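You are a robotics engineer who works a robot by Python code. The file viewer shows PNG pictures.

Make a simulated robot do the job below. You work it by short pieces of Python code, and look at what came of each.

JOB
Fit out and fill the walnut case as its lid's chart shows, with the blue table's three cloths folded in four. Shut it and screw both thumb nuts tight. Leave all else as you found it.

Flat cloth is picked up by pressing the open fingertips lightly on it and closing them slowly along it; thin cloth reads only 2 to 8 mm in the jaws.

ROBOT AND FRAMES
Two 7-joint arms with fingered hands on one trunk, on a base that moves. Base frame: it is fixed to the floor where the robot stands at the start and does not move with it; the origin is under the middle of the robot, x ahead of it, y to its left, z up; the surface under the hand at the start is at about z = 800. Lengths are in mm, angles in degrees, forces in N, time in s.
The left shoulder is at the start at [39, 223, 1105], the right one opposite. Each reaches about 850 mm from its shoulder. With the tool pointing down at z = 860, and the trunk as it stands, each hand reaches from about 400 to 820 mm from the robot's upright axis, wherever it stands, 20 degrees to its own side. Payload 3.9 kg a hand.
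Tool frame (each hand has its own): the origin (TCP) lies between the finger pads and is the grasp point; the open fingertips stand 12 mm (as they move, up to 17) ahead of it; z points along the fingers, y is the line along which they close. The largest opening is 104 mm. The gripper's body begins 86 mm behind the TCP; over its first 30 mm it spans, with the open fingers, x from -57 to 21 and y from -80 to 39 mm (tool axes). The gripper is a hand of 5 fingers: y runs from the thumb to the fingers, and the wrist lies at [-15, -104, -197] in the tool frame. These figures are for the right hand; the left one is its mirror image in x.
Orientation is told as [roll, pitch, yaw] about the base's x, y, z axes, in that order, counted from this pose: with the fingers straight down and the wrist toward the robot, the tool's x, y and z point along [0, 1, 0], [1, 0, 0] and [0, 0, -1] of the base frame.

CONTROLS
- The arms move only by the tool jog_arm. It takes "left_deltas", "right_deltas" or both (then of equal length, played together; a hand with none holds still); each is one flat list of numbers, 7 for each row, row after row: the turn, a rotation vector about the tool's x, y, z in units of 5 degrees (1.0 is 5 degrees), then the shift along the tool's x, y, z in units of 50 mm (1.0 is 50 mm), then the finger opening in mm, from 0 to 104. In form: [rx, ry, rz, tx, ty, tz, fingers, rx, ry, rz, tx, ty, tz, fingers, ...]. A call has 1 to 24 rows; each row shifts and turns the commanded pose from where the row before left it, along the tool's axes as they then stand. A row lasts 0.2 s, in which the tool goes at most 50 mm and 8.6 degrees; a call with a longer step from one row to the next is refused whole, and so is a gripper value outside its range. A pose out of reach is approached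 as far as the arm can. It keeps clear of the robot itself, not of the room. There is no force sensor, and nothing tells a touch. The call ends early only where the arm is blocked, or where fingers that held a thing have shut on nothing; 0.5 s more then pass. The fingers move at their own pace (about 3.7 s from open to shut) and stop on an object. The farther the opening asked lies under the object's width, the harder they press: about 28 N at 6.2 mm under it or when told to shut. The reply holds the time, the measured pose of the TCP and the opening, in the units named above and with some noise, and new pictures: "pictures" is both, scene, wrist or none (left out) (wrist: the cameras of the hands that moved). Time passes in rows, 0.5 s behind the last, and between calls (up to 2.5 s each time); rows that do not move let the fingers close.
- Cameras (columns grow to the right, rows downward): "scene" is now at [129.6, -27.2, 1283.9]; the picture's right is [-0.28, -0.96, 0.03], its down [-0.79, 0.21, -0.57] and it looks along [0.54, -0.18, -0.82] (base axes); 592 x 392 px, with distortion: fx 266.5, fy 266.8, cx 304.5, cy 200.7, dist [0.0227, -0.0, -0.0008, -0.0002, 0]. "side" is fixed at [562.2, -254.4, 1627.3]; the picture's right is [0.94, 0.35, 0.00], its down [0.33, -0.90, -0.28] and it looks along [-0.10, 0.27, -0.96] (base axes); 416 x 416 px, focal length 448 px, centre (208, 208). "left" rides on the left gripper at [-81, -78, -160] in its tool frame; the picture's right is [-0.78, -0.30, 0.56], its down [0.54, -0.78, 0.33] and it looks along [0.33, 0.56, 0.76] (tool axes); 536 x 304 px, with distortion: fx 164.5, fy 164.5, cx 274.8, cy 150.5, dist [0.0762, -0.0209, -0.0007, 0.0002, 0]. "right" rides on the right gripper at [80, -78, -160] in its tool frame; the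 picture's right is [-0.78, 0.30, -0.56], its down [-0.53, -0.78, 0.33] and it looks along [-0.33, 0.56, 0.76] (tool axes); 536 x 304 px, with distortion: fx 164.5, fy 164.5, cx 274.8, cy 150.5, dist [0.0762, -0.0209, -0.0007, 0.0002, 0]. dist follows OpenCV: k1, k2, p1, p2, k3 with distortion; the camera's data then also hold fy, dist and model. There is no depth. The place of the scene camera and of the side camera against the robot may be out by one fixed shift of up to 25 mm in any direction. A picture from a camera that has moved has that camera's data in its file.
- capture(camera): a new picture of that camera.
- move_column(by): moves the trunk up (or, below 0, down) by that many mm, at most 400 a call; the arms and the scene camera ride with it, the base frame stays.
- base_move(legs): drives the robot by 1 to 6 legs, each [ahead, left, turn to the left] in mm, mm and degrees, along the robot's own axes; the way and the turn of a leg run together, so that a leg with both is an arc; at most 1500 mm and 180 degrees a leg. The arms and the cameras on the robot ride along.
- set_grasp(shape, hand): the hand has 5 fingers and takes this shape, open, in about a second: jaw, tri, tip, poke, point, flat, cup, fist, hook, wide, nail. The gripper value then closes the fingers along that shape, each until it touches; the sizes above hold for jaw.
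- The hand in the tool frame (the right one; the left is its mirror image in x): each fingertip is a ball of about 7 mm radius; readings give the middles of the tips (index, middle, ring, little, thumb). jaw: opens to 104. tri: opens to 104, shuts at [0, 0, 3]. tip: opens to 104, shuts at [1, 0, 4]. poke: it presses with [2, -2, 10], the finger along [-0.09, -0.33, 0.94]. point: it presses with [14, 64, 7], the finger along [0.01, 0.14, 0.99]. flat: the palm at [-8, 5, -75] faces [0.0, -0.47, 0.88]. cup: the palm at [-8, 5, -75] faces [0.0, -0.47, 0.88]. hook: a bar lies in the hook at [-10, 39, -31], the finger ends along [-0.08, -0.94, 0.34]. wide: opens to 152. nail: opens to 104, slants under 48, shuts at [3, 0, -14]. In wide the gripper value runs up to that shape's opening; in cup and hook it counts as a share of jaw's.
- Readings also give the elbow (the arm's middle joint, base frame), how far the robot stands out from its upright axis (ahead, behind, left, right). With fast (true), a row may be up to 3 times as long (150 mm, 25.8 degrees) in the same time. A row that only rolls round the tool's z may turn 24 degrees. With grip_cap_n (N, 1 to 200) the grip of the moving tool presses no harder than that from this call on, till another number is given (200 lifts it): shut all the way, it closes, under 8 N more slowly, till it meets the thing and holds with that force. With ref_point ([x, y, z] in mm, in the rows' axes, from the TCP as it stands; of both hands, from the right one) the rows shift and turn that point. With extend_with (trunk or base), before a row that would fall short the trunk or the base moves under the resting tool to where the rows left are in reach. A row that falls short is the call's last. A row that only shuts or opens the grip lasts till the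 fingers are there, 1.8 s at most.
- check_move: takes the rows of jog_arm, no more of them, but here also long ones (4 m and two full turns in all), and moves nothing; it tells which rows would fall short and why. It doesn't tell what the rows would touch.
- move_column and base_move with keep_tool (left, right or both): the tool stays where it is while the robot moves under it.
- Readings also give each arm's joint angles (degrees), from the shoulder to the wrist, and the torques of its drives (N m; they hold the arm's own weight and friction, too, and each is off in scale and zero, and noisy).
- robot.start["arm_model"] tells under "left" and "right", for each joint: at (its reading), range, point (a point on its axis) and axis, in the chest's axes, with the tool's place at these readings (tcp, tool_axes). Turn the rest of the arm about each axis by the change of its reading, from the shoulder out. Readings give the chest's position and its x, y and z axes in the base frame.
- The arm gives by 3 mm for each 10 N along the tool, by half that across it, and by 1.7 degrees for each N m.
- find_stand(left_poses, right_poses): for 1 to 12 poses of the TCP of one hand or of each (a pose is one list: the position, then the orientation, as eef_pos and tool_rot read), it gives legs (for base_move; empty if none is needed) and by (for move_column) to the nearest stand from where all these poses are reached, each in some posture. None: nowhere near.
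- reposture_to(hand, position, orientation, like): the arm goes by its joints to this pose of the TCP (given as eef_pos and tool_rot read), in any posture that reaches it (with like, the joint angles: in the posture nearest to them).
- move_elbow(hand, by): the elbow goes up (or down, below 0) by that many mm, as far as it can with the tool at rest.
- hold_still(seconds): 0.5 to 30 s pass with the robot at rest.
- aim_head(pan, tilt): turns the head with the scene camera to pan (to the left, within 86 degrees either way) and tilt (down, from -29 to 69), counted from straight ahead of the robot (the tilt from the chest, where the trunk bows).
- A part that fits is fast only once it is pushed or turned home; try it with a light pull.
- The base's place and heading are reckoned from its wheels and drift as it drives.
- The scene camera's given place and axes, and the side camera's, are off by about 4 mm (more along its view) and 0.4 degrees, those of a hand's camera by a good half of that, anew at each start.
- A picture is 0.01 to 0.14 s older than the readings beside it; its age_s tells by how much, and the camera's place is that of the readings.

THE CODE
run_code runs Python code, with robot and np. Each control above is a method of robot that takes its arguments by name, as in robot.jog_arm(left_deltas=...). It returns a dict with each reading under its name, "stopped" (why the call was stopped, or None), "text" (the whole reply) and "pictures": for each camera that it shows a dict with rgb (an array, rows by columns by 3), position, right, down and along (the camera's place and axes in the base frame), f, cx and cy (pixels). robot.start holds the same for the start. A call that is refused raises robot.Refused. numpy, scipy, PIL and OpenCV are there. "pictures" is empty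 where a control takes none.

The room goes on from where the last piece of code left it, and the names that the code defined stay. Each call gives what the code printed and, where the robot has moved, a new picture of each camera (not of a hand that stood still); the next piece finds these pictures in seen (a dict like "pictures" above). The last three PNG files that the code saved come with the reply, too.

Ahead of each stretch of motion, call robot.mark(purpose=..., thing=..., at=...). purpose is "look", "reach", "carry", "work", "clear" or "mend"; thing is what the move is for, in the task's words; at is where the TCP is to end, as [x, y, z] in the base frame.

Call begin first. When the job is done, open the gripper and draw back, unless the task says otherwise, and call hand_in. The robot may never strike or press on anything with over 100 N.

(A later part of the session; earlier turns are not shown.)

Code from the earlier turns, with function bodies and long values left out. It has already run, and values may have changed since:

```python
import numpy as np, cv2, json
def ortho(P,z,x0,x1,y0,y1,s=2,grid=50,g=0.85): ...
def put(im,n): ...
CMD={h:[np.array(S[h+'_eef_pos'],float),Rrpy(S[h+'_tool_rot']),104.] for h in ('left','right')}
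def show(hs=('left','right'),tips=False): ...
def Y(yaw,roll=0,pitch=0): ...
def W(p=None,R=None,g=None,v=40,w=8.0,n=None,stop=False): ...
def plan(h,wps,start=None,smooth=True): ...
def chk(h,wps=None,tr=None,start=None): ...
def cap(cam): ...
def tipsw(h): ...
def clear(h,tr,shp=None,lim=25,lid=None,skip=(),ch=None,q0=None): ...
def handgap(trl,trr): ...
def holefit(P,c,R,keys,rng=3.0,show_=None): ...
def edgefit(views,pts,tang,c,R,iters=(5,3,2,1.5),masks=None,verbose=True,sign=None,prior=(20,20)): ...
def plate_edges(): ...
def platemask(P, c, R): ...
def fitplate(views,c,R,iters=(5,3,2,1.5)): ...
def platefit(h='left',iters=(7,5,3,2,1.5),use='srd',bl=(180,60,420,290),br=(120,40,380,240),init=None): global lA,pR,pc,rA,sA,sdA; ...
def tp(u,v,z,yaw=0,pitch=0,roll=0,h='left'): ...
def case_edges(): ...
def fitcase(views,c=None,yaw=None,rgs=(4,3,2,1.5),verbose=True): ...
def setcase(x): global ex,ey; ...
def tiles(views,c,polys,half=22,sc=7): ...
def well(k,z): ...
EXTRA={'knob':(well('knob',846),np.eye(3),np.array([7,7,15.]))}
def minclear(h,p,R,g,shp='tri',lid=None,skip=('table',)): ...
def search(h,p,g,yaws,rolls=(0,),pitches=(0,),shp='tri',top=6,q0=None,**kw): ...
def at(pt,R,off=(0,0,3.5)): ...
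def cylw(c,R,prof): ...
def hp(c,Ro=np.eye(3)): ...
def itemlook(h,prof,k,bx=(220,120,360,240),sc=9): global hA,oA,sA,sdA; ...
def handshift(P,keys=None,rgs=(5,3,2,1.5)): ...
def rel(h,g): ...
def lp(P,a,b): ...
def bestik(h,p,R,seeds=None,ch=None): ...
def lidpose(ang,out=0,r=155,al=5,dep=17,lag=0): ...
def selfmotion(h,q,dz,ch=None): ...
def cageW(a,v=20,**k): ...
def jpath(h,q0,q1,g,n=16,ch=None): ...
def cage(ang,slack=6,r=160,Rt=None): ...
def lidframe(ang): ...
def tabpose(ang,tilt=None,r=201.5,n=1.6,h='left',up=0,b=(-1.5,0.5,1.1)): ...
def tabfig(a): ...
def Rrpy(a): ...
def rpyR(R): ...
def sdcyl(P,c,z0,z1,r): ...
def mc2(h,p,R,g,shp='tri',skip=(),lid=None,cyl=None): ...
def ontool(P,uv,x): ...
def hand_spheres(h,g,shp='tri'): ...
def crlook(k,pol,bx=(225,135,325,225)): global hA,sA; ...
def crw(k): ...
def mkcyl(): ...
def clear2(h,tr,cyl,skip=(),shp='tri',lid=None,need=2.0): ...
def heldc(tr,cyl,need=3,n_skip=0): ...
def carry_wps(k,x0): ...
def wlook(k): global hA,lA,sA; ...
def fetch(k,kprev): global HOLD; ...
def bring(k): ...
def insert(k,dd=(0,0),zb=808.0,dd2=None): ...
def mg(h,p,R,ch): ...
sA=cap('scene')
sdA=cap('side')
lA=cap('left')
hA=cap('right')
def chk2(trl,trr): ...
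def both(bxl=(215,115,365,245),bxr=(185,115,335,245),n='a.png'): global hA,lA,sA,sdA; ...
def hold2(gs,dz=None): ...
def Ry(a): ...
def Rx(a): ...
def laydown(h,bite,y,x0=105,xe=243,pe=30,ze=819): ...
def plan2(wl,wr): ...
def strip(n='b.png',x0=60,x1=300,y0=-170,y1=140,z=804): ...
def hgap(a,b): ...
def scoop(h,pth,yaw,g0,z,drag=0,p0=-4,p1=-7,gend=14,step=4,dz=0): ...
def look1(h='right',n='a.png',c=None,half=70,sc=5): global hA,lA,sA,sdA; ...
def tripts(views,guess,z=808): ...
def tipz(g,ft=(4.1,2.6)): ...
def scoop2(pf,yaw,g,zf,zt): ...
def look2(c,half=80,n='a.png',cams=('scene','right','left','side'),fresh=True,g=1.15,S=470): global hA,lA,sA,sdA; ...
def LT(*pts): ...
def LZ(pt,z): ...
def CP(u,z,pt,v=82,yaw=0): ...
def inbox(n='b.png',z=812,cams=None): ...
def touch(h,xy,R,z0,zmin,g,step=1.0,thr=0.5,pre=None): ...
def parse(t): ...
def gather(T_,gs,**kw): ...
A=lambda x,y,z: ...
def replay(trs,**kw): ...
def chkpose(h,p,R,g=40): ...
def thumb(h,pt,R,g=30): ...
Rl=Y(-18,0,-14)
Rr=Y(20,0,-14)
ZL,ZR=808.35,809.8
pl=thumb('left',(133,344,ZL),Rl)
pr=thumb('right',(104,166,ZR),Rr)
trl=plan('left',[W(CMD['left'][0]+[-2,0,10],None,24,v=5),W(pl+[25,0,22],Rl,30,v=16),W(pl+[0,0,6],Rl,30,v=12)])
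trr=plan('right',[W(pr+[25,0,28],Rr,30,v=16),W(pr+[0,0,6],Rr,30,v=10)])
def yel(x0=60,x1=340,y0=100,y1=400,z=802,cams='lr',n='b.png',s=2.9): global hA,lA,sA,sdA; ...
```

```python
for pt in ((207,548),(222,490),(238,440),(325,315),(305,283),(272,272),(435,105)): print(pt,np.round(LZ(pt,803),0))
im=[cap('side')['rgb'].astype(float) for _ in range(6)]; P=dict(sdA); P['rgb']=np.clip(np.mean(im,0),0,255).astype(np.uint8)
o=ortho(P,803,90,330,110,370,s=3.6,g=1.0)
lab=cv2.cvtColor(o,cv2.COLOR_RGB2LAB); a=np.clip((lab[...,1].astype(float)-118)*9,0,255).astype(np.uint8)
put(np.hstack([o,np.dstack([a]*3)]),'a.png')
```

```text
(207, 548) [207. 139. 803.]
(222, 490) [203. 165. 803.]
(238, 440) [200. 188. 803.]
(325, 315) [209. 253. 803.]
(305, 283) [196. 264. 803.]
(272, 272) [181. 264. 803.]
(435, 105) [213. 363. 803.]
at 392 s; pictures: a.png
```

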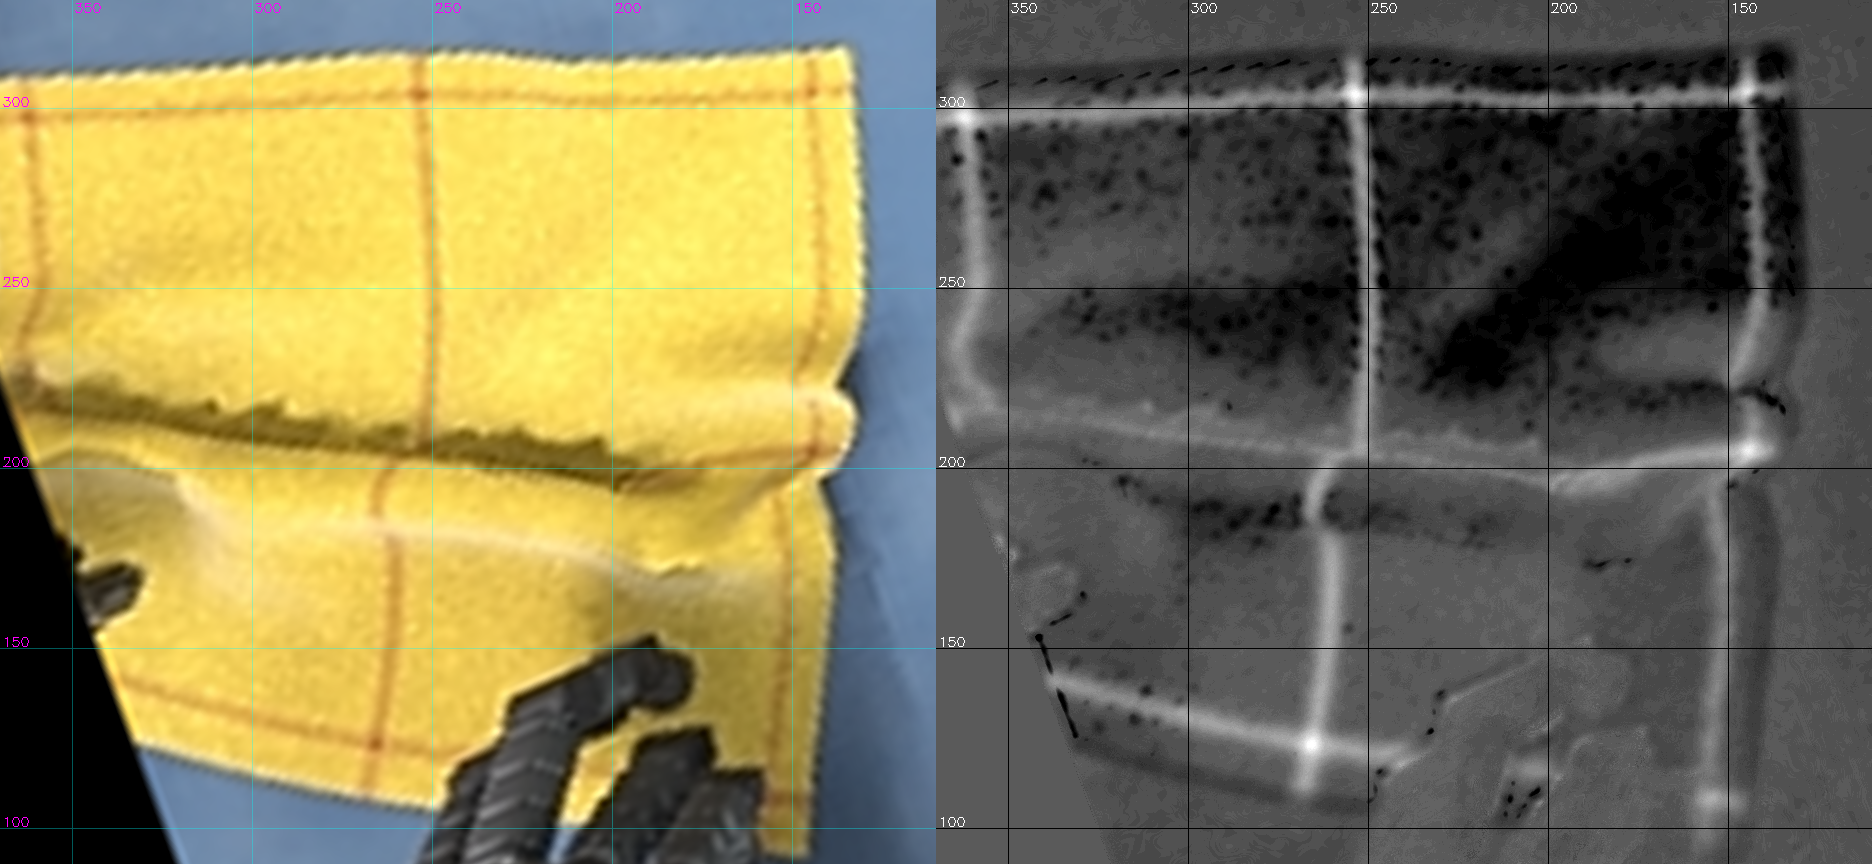

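```python
Rl=Y(-10,0,-0.9); pl=A(196,293,813.0)
trl=plan('left',[W(A(170,320,842),Y(-14,0,-7),36,v=14),W(pl+[0,0,24],Rl,42,v=14),W(pl+[0,0,5],Rl,42,v=8),W(pl,Rl,42,v=3)])
trr=plan('right',[W(A(150,135,850),Y(26,0,-6),36,v=18),W(A(195,115,870),Y(28,0,-1),44,v=18)])
handgap(trl,trr); clear('left',trl,skip=('table',))
if min(hgap(trl[min(i,len(trl)-1)],trr[min(i,len(trr)-1)])[0] for i in range(max(len(trl),len(trr))))>12:
    robot.mark(purpose='reach',thing='yellow cloth, standing roll',at=[float(x) for x in pl])
    replay({'left':trl,'right':trr})
    replay({'left':[(pl,Rl,float(g)) for g in (38,34,30,26,22,18,15)]},grip_cap_n=10); show('left',True); print(tipsw('left')[[0,1,4]])
    look2(pl,45,cams=('left','right','side','scene'),g=1.1)
```

```text
hands (33, 'cam', 'cam', 5)
ik err 0.0 margin 16 end q [ 60.  74. -69. 122.  48. -55.  47.] {'crate': (15.9, 'palm', 0)}
left t 397.5 [195.9, 293.4, 812.0] [0.1, -1.0, -10.1] gap 15.8 | cmd [196. 293. 813.] [  0.   -0.9 -10. ] 15.0 | q [59.7, 74.0, -68.6, 122.1, 47.7, -55.0, 47.1] elbow [-127.0, 532.0, 1048.0]
   tips [[-8.1, 10.9, 1.8], [8.1, 11.4, 2.3], [24.7, -6.8, -61.8], [36.9, -7.3, -68.1], [-1.0, -4.9, -0.2]] torques [9.01, 6.85, 6.31, 1.57, -0.43, 0.56, 0.0]
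[[205.2 283.5 810.4]
 [208.6 299.4 809.9]
 [190.9 293.3 812.1]]
at 398 s; pictures: scene, right, left, side, a.png
```

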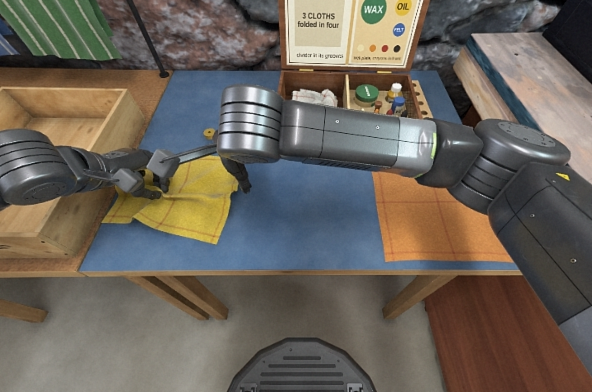

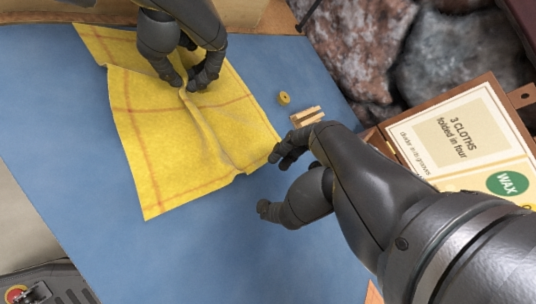

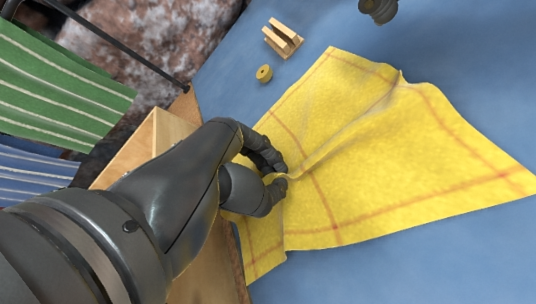

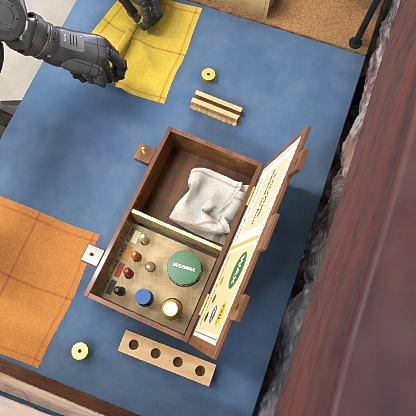

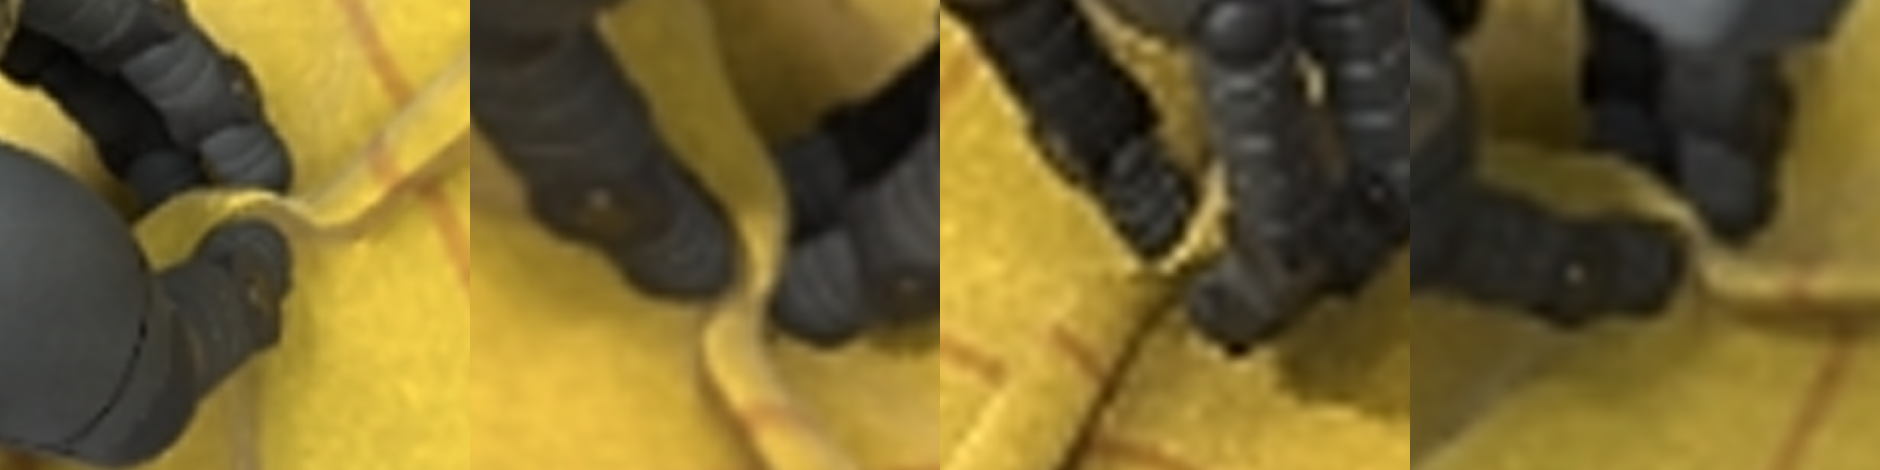

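```python
tr=[(pl,Rl,9.),(pl+[0,0,0.3],Rl,3.),(pl+[0,0,1],Rl,0.),(pl+[0,0,2],Rl,0.)]
tr+=plan('left',[W(pl+[0,0,16],Rl,0,v=6),W(A(196,293,862),Y(-18,0,0),0,v=12)],start=tr[-1])
robot.mark(purpose='work',thing='yellow cloth, first fold',at=[196,293,862])
handgap(tr,[CMD['right']])
replay({'left':tr},grip_cap_n=9); show('left',True)
look2((196,240,825),140,cams=('left','right','side'),g=1.2,S=620)
```

```text
hands (37, 'cam', 'cam', 7)
left t 400.5 [195.7, 293.7, 860.8] [0.3, 0.1, -18.2] gap 9.3 | cmd [196. 293. 862.] [  0.   0. -18.] 0.0 | q [65.5, 75.9, -65.0, 121.8, 62.8, -57.5, 31.8] elbow [-130.0, 535.0, 1064.0]
   tips [[-8.3, 9.6, 3.2], [9.3, 9.2, 1.9], [24.3, -4.3, -65.4], [36.7, -6.5, -68.9], [-1.0, -4.9, -0.2]] torques [9.52, 5.62, 6.62, 1.34, -0.26, 0.65, 0.01]
at 400 s; pictures: scene, left, side, a.png
```

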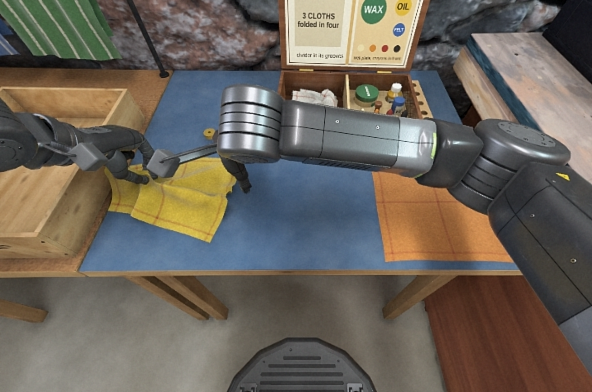

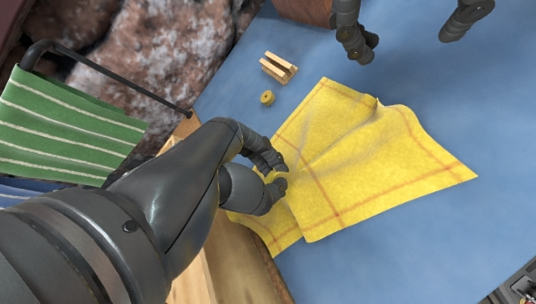

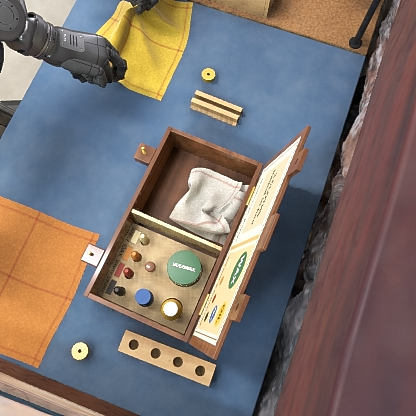

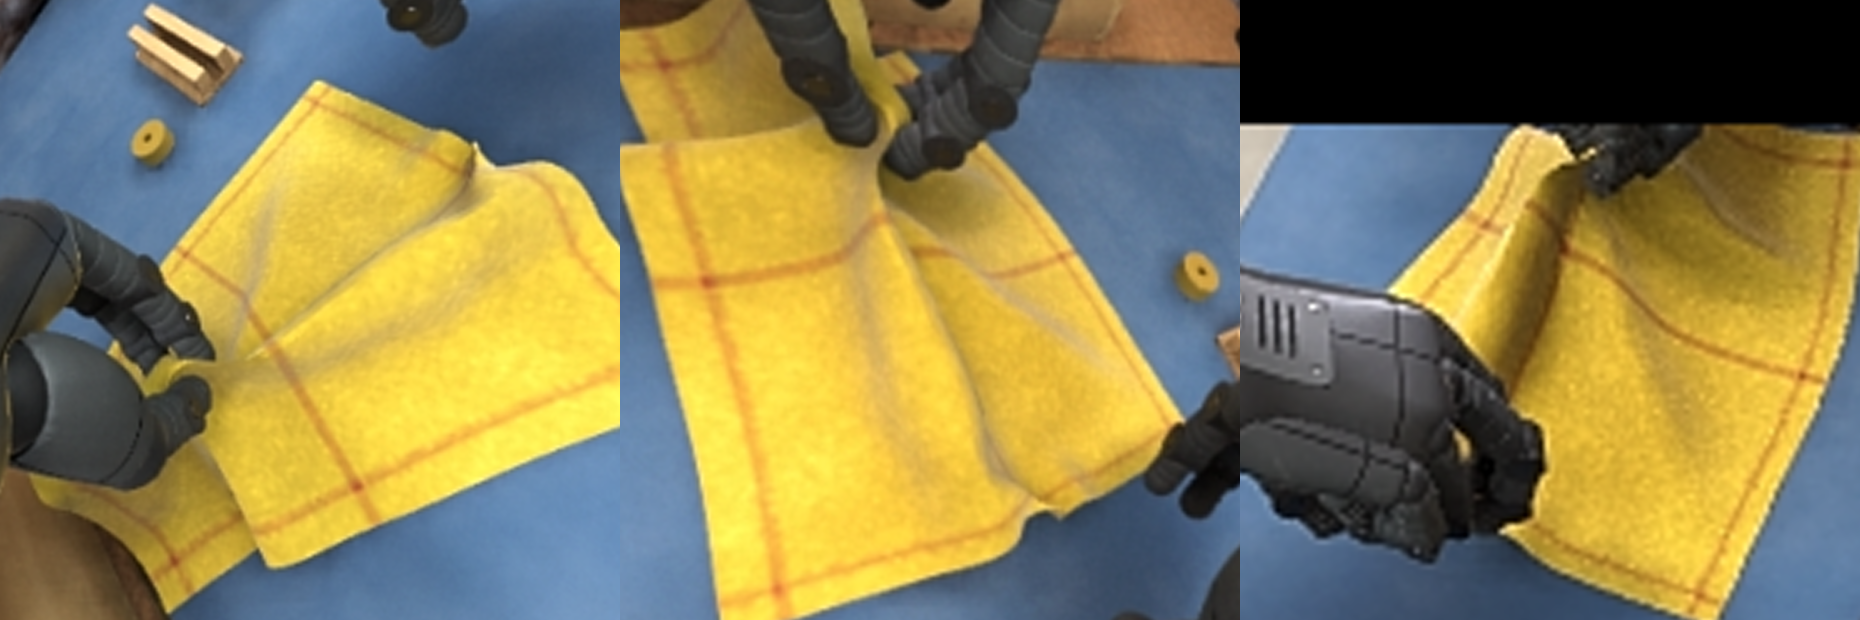

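```python
for nm,a in (('stripe x edge-stripe',[(470,165),(1020,503)]),('peak',[(475,143),(1060,517)]),('near ruck edge',[(548,165),(1012,545)]),('far lobe',[(447,131),(1085,503)]),('far corner',[(318,80),(1180,420)]),('centre crest',[(272,348),(882,215)])):
    print(nm,LT(*a))
put(np.hstack([ortho(P,808,90,330,110,330,s=2.8,g=1.2) for P in (lA,hA,sdA)]),'b.png')
look2((195,165,810),55,'a.png',cams=('left','right'),g=1.2,S=800,fresh=False)
```

```text
stripe x edge-stripe (array([190.4, 155.4, 814.7]), np.float64(2.4366341707483343))
peak (array([202.7, 141.4, 806.1]), np.float64(0.033400468971080954))
near ruck edge (array([171.8, 143.4, 815.6]), np.float64(0.9978308406934389))
far lobe (array([217.5, 140.2, 804.8]), np.float64(0.2210722885797054))
far corner (array([283. , 148.4, 821.5]), np.float64(0.07126609281482388))
centre crest (array([180.9, 259.6, 858.8]), np.float64(0.927035459468641))
at 400 s; pictures: b.png, a.png
```

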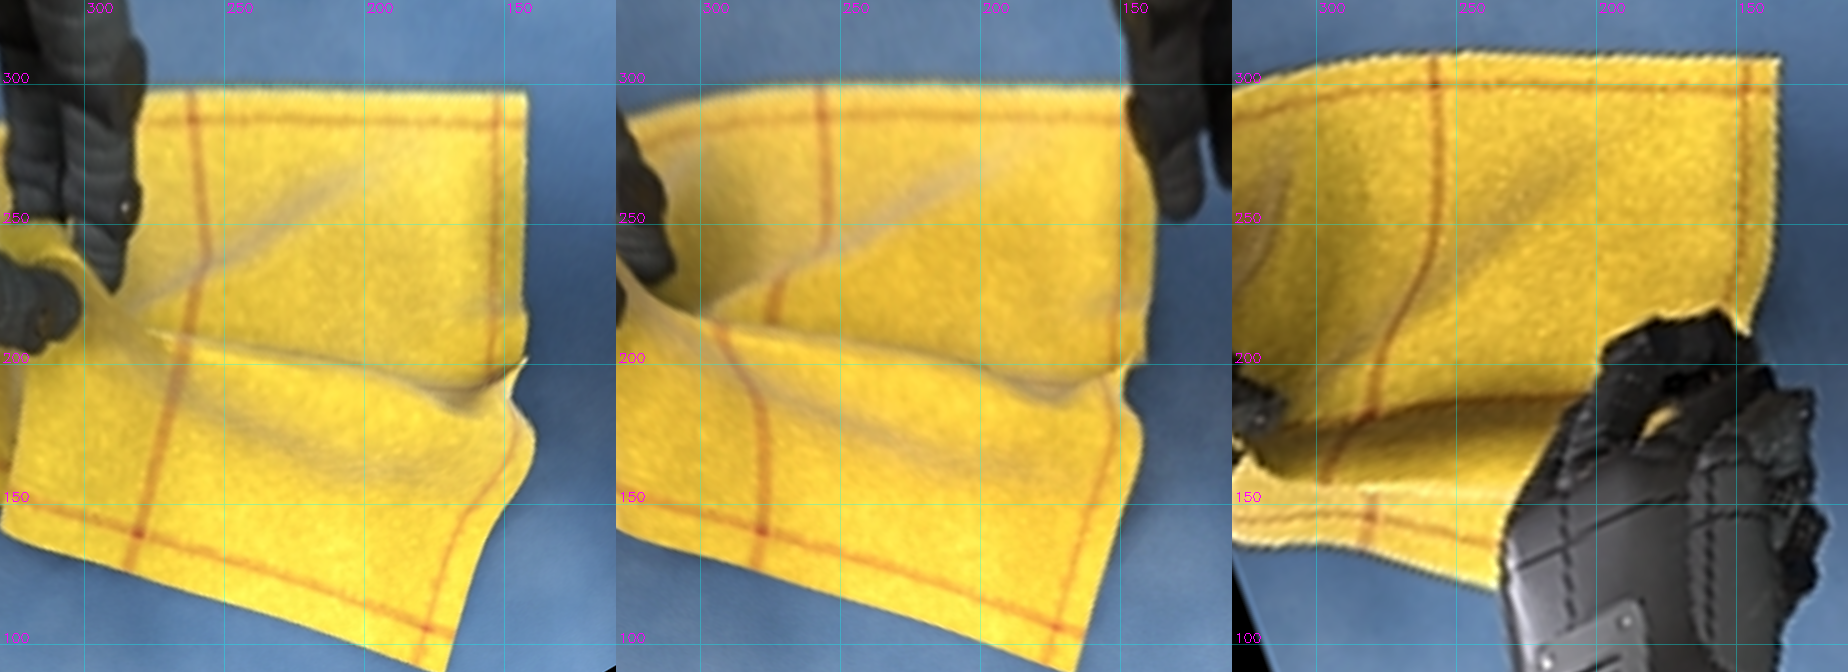

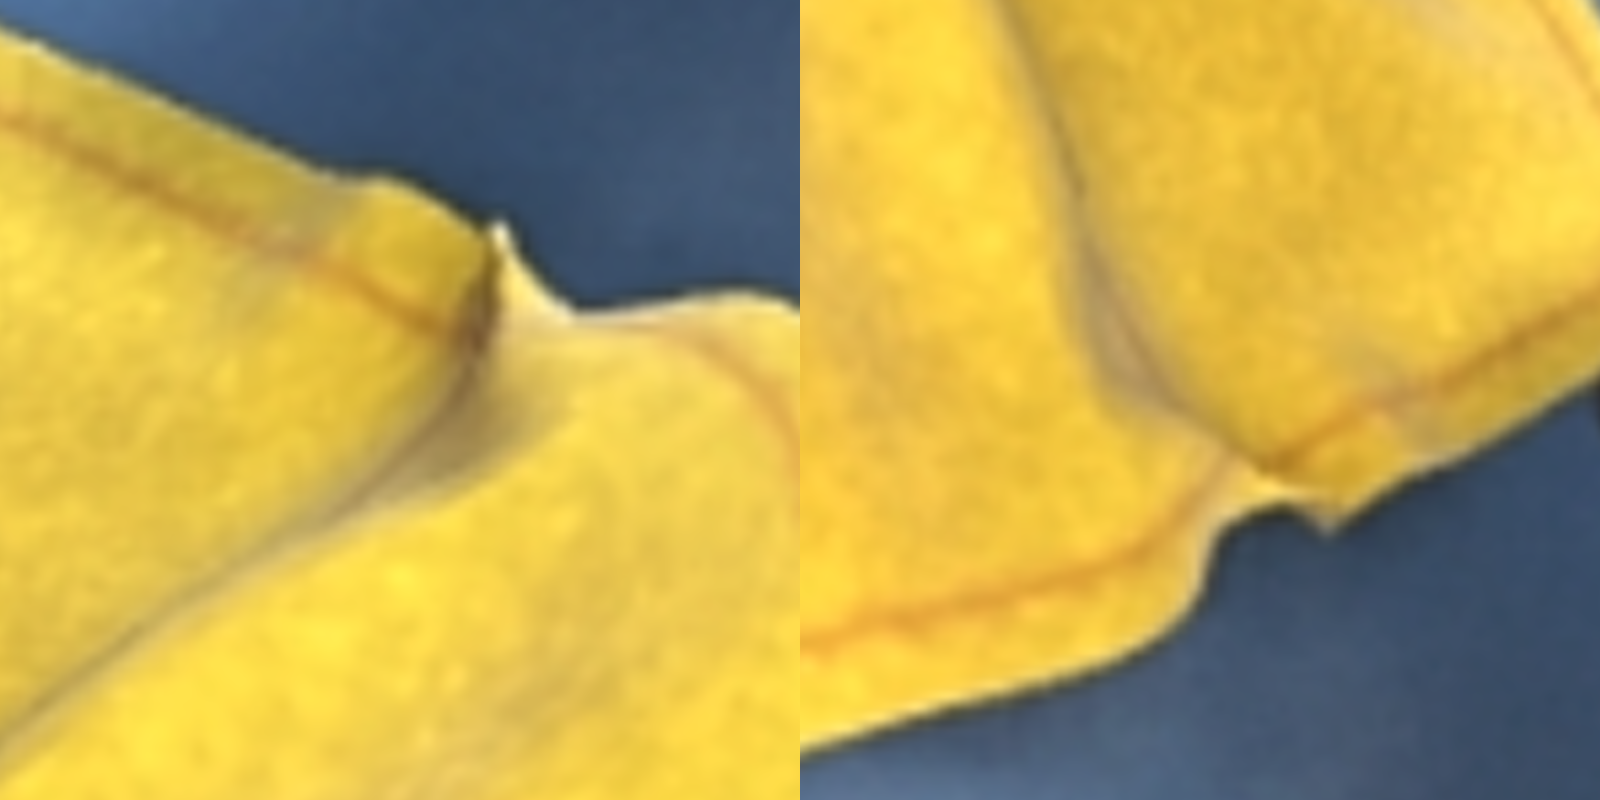

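```python
Rr=Y(12,0,-0.3); pr=A(173,172,814.0)
trl=plan('left',[W(A(198,296,866),Y(-42,0,0),0,v=8,w=6)])
trr=plan('right',[W(A(180,150,848),Y(18,0,0),52,v=12),W(pr+[0,0,16],Rr,52,v=10),W(pr,Rr,52,v=5)])
handgap(trl,trr); clear('left',trl,skip=('table',)); print(chk('right',tr=trr)[:60])
if min(hgap(trl[min(i,len(trl)-1)],trr[min(i,len(trr)-1)])[0] for i in range(max(len(trl),len(trr))))>10:
    robot.mark(purpose='reach',thing='yellow cloth, ridge at its right end',at=[float(x) for x in pr])
    replay({'left':trl,'right':trr}); show('right',True); print(tipsw('right')[[0,1,4]])
    look2(pr,55,cams=('left','right','side'),g=1.1,S=620)
```

```text
hands (15, 'cam', 'cam', 7)
ik err 0.0 margin 23 end q [ 67.  76. -65. 113.  87. -54.  -8.] {}
every row is in reach
right fingertips at the last pose, as 
right t 403.1 [172.8, 172.3, 813.2] [-0.1, -0.6, 11.9] gap 49.9 | cmd [173. 172. 814.] [ 0.  -0.3 12. ] 52.0 | q [75.6, -6.3, -88.2, 91.0, 32.5, -89.7, 82.9] elbow [84.0, -169.0, 995.0]
   tips [[9.1, 31.5, 3.7], [-8.5, 32.3, 4.3], [-24.8, -7.3, -55.3], [-35.6, -8.5, -62.1], [0.0, -33.9, 2.9]] torques [12.28, -2.84, 7.61, 2.17, -0.42, 0.13, -0.08]
[[201.8 187.7 809.8]
 [206.2 170.6 809.3]
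 [139.7 165.3 809.9]]
at 403 s; pictures: scene, right, left, side, a.png
```

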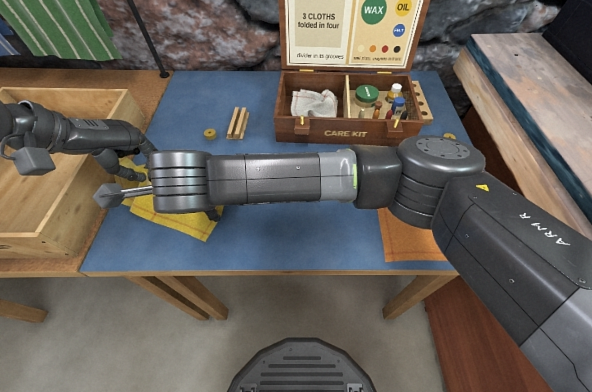

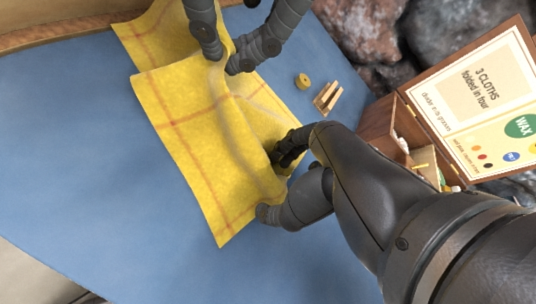

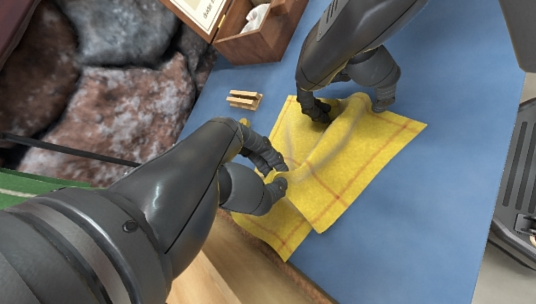

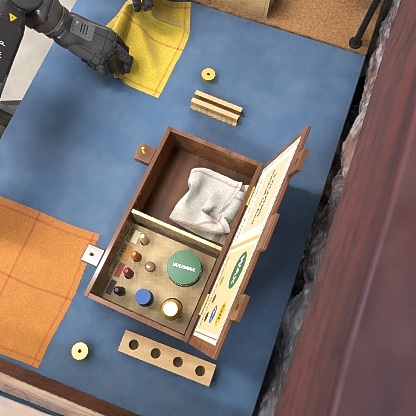

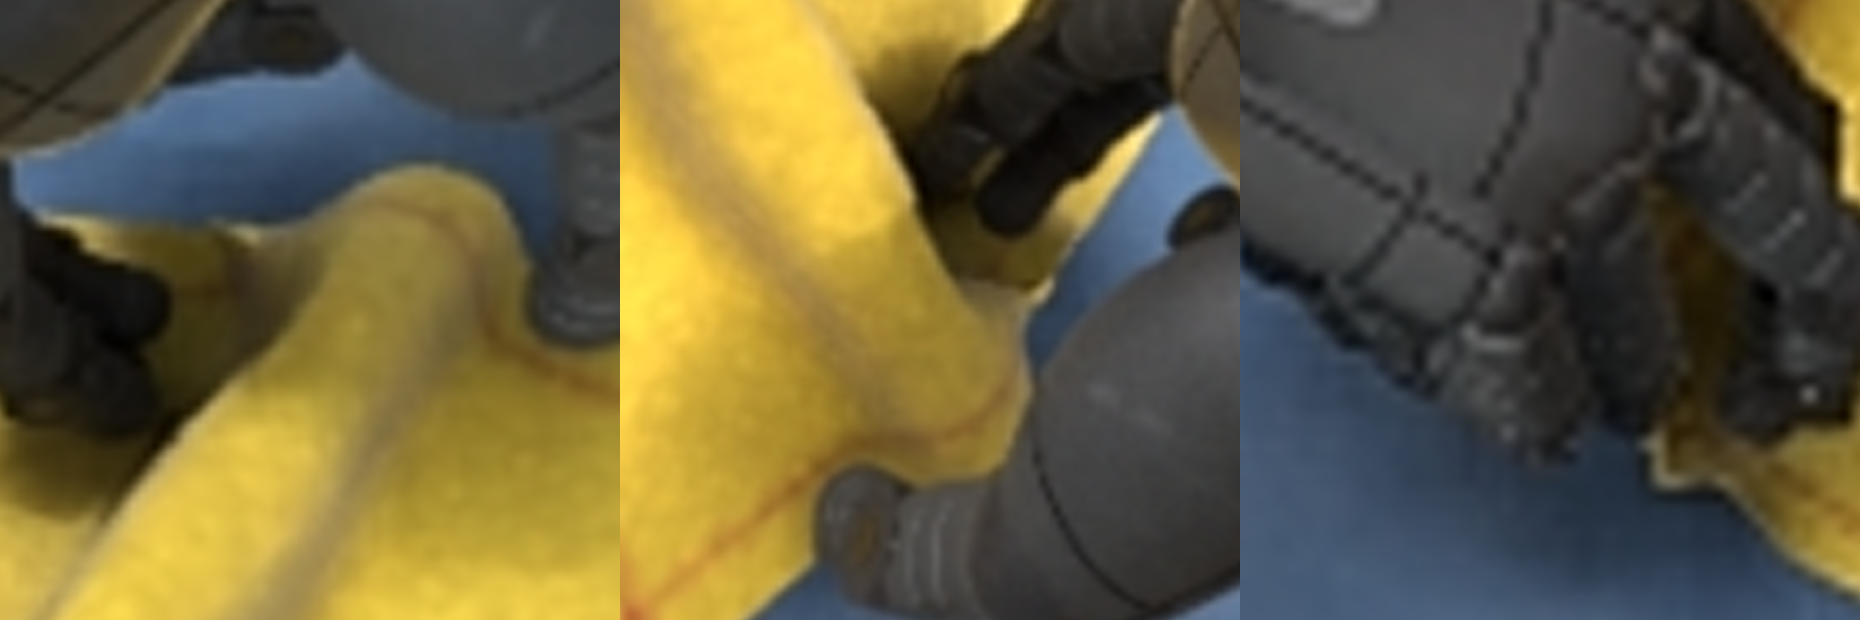

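```python
gs=[48,44,40,36,32,28,24,20,16,12,7,2,0,0]
trr=[(pr+[0,min(6,1.5*(i+1)),0.3 if g>10 else 0.8],Rr,float(g)) for i,g in enumerate(gs)]
trr+=plan('right',[W(pr+[2,5,18],Rr,0,v=6),W(A(188,172,862),Y(30,0,0),0,v=10,w=5)],start=trr[-1])
trl=plan('left',[W(A(198,298,866),Y(-47,0,0),0,v=8,w=3)])
handgap(trl,trr)
if min(hgap(trl[min(i,len(trl)-1)],trr[min(i,len(trr)-1)])[0] for i in range(max(len(trl),len(trr))))>8:
    robot.mark(purpose='work',thing='yellow cloth, first fold',at=[188,172,862])
    replay({'left':trl,'right':trr},grip_cap_n=9); show(tips=True)
    look2((196,270,835),140,cams=('left','right','side'),g=1.2,S=620)
```

```text
hands (21, 'cam', 'cam', 16)
STOPPED: stopped in row 4 (right hand): the held thing left the tool; the commanded pose is now the measured one
t: 404.5
left_eef_pos: [198.0, 298.6, 864.5]
left_tool_rot: [-0.1, 0.0, -46.8]
left_finger_gap: 9.3
left_shape: tri
left_fingertips: [[-8.3, 9.6, 3.2], [9.3, 9.2, 1.9], [24.3, -4.3, -65.4], [36.7, -6.5, -68.9], [-1.0, -4.9, -0.2]]
left_joint angles: [67.5, 75.3, -65.1, 110.5, 92.2, -54.3, -16.1]
left_joint torques: [9.47, 5.66, 6.67, 1.51, 0.15, 0.8, 0.08]
left_elbow: [-126.0, 534.0, 1066.0]
right_eef_pos: [173.0, 178.4, 813.0]
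right_tool_rot: [-0.1, -0.5, 11.9]
right_finger_gap: 34.6
right_shape: tri
right_fingertips: [[8.1, 24.7, 2.9], [-8.6, 25.0, 4.4], [-24.8, -7.3, -55.3], [-35.6, -8.5, -
left t 409.8 [196.6, 297.9, 866.6] [-0.1, 0.0, -46.8] gap 9.3 | cmd [198. 298. 866.] [  0.   0. -47.] 0.0 | q [67.6, 75.5, -64.9, 110.9, 92.3, -54.4, -15.8] elbow [-127.0, 535.0, 1067.0]
   tips [[-8.3, 9.6, 3.2], [9.3, 9.2, 1.9], [24.3, -4.3, -65.4], [36.7, -6.5, -68.9], [-1.0, -4.9, -0.2]] torques [9.45, 6.52, 6.83, 1.19, 0.18, 0.8, 0.02]
right t 409.8 [188.1, 172.2, 861.8] [0.0, -0.2, 29.9] gap 11.1 | cmd [188. 172. 862.] [ 0.  0. 30.] 0.0 | q [83.7, -1.2, -86.1, 93.0, 44.6, -78.0, 65.5] elbow [100.0, -198.0, 1039.0]
   tips [[7.8, 8.3, 3.5], [-8.8, 9.2, 2.2], [-24.8, -3.8, -64.3], [-36.5, -6.1, -71.0], [0.7, -6.5, -0.1]] torques [13.59, -1.65, 8.87, 1.62, -0.46, 0.26, -0.03]
at 410 s; pictures: scene, right, left, side, a.png
```

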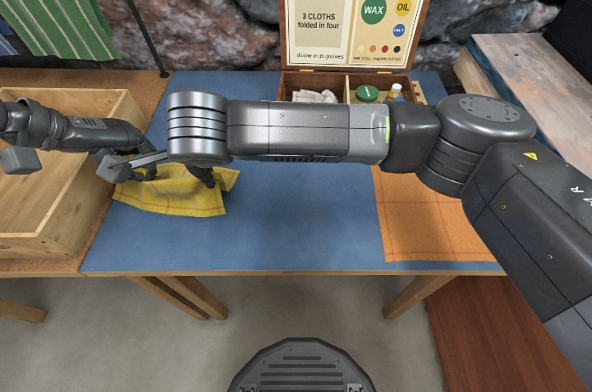

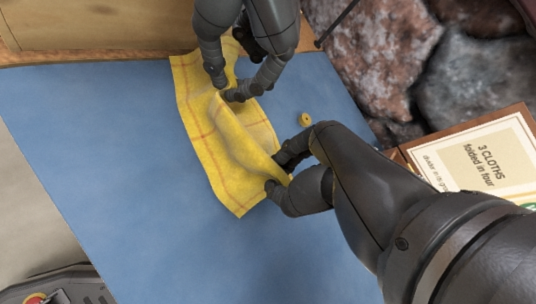

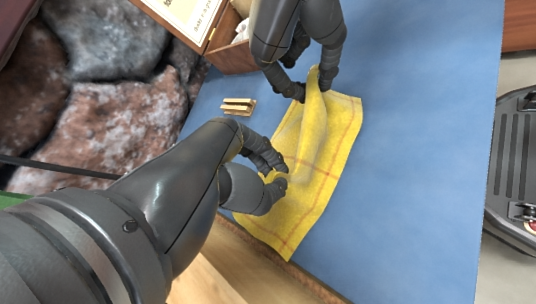

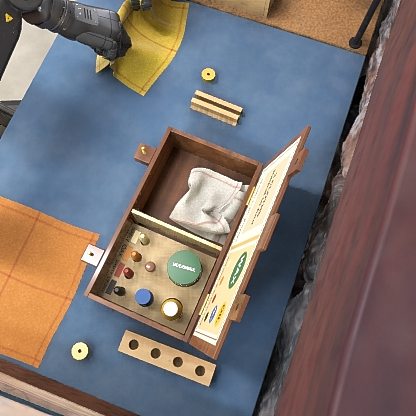

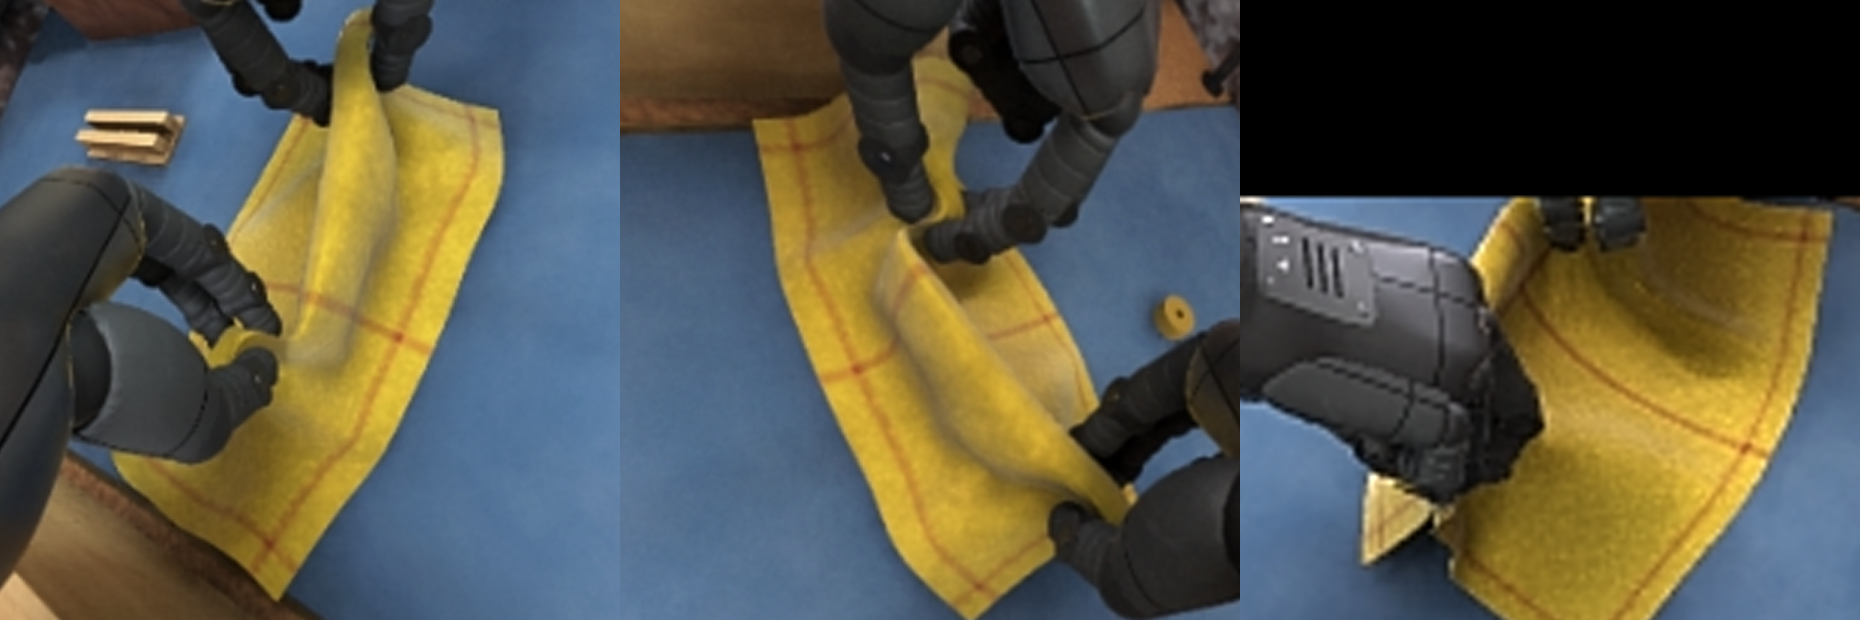

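```python
trl,trr=plan2([W(A(196,262,862),Y(-42,0,0),0,v=14),W(A(194,205,845),Y(-36,0,0),0,v=14)],[W(A(188,135,864),Y(32,0,0),0,v=14),W(A(188,78,858),Y(34,0,0),0,v=14)])
handgap(trl,trr)
if min(hgap(a,b)[0] for a,b in zip(trl,trr))>10:
    robot.mark(purpose='carry',thing='yellow cloth, away from the crate',at=[188,78,858])
    replay({'left':trl,'right':trr}); show(tips=True)
    look2((196,230,825),110,cams=('left','right','side','scene'),g=1.2,S=470)
    put(np.hstack([ortho(P,810,90,330,40,330,s=2.9,g=1.2) for P in (sA,sdA)]),'b.png')
```

```text
hands (36, 'cam', 'cam', 8)
left t 412.0 [192.8, 205.3, 845.4] [0.1, 0.3, -35.9] gap 9.2 | cmd [194. 205. 845.] [  0.   0. -36.] 0.0 | q [66.3, 64.4, -67.5, 121.0, 64.4, -57.9, 21.4] elbow [-77.0, 509.0, 1036.0]
   tips [[-8.3, 9.6, 3.2], [9.3, 9.2, 1.9], [24.3, -4.3, -65.4], [36.7, -6.5, -68.9], [-1.0, -4.9, -0.2]] torques [9.92, 4.77, 6.19, 1.97, -0.33, 0.68, -0.01]
right t 412.0 [187.7, 78.5, 857.6] [-0.1, -0.2, 33.9] gap 11.1 | cmd [188.  78. 858.] [ 0.  0. 34.] 0.0 | q [82.6, 16.0, -85.5, 107.8, 46.4, -74.6, 59.9] elbow [91.0, -296.0, 1035.0]
   tips [[7.8, 8.3, 3.5], [-8.8, 9.2, 2.2], [-24.8, -3.8, -64.3], [-36.5, -6.1, -71.0], [0.7, -5.9, -0.2]] torques [14.17, -0.2, 9.04, 1.95, -0.4, 0.14, 0.0]
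at 412 s; pictures: scene, right, left, side, a.png, b.png
```

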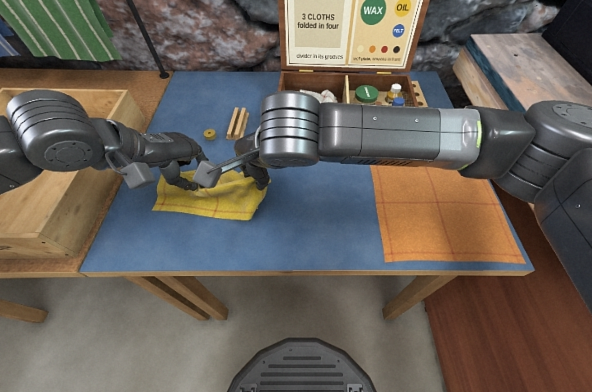

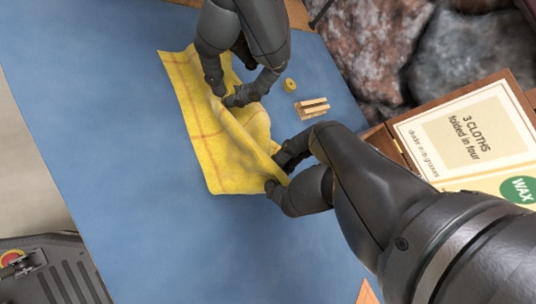

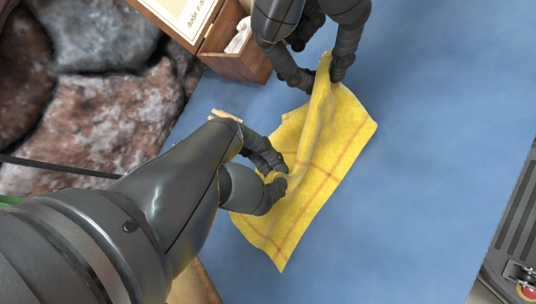

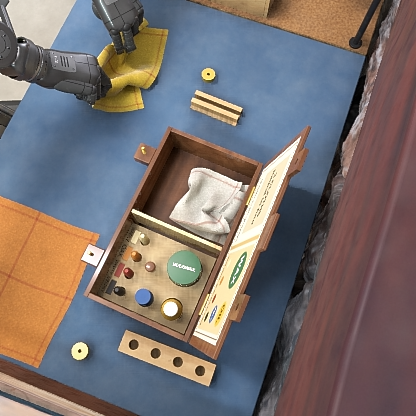

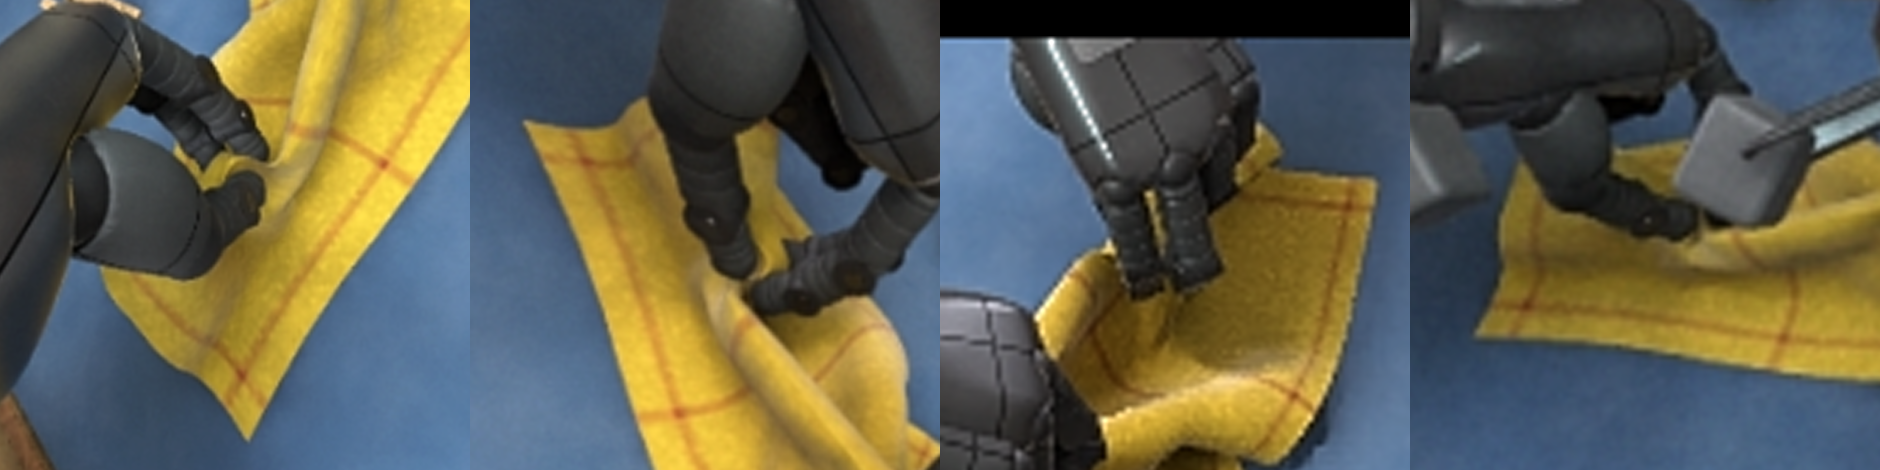

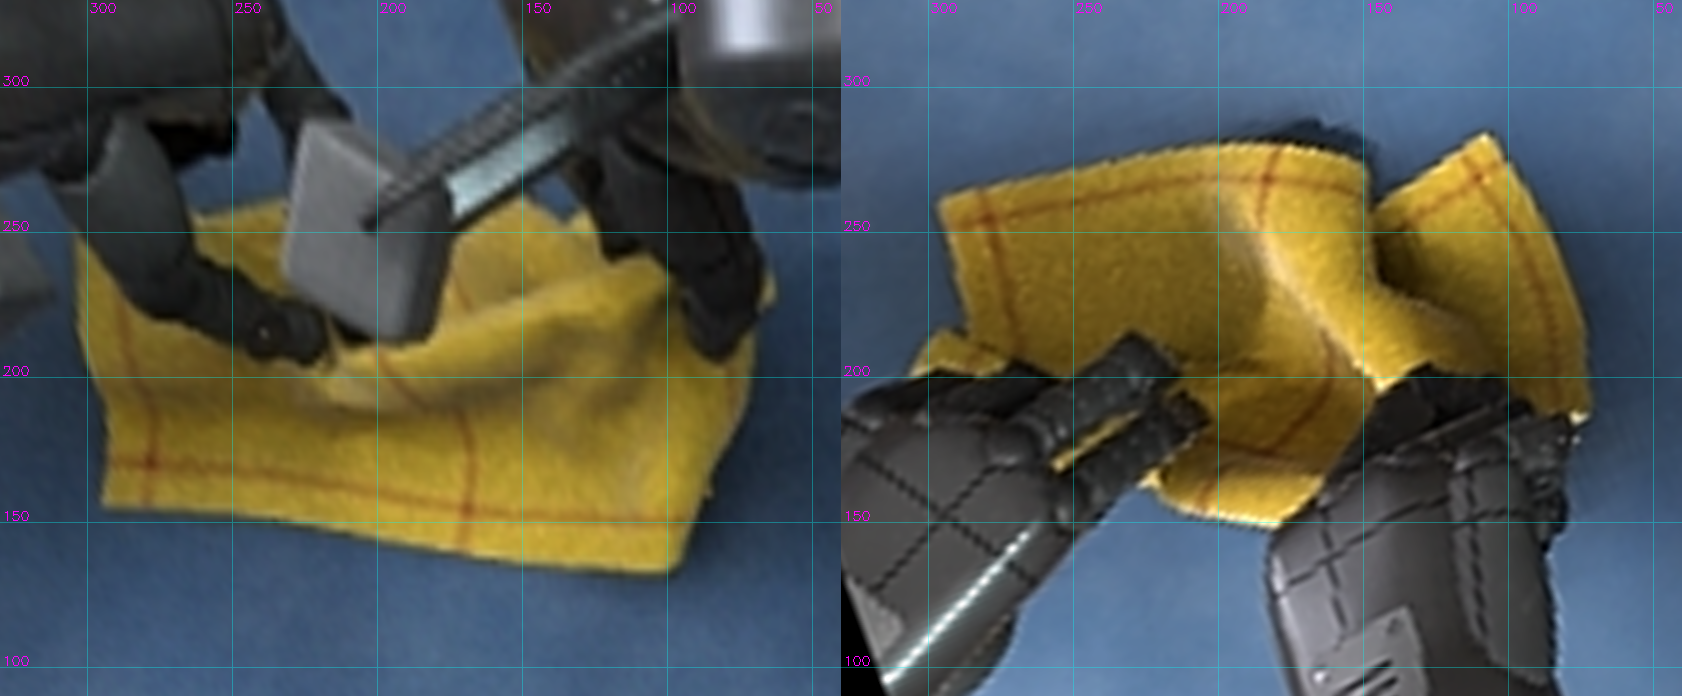

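```python
p=CMD['left'][0].copy(); R=CMD['left'][1]
tr=[(p+[0,0,-3],R,6.),(p+[0,1,-6],R,12.),(p+[0,3,-8],R,18.),(p+[1,5,-9],R,24.)]
tr+=plan('left',[W(A(200,228,832),Y(-25,0,0),40,v=8,w=5),W(A(207,251,826),Y(-16,0,0),46,v=8,w=5)],start=tr[-1])
handgap(tr,[CMD['right']])
robot.mark(purpose='reach',thing='yellow cloth, ridge at its left end',at=[207,251,826])
replay({'left':tr}); show('left',True)
look2((205,245,825),70,cams=('left','right','side','scene'),g=1.1,S=470)
```

```text
hands (37, 'cam', 'cam', 0)
left t 415.1 [206.0, 251.3, 826.2] [0.0, 0.2, -15.8] gap 44.9 | cmd [207. 251. 826.] [  0.   0. -16.] 46.0 | q [61.5, 67.2, -66.2, 121.1, 51.3, -60.5, 41.9] elbow [-95.0, 517.0, 1032.9]
   tips [[-9.5, 29.5, 4.0], [7.7, 30.1, 3.4], [25.0, -7.6, -57.0], [35.6, -7.7, -62.2], [0.2, -30.7, 3.0]] torques [9.42, 6.43, 5.99, 2.01, -0.33, 0.73, -0.05]
at 415 s; pictures: scene, left, side, a.png
```

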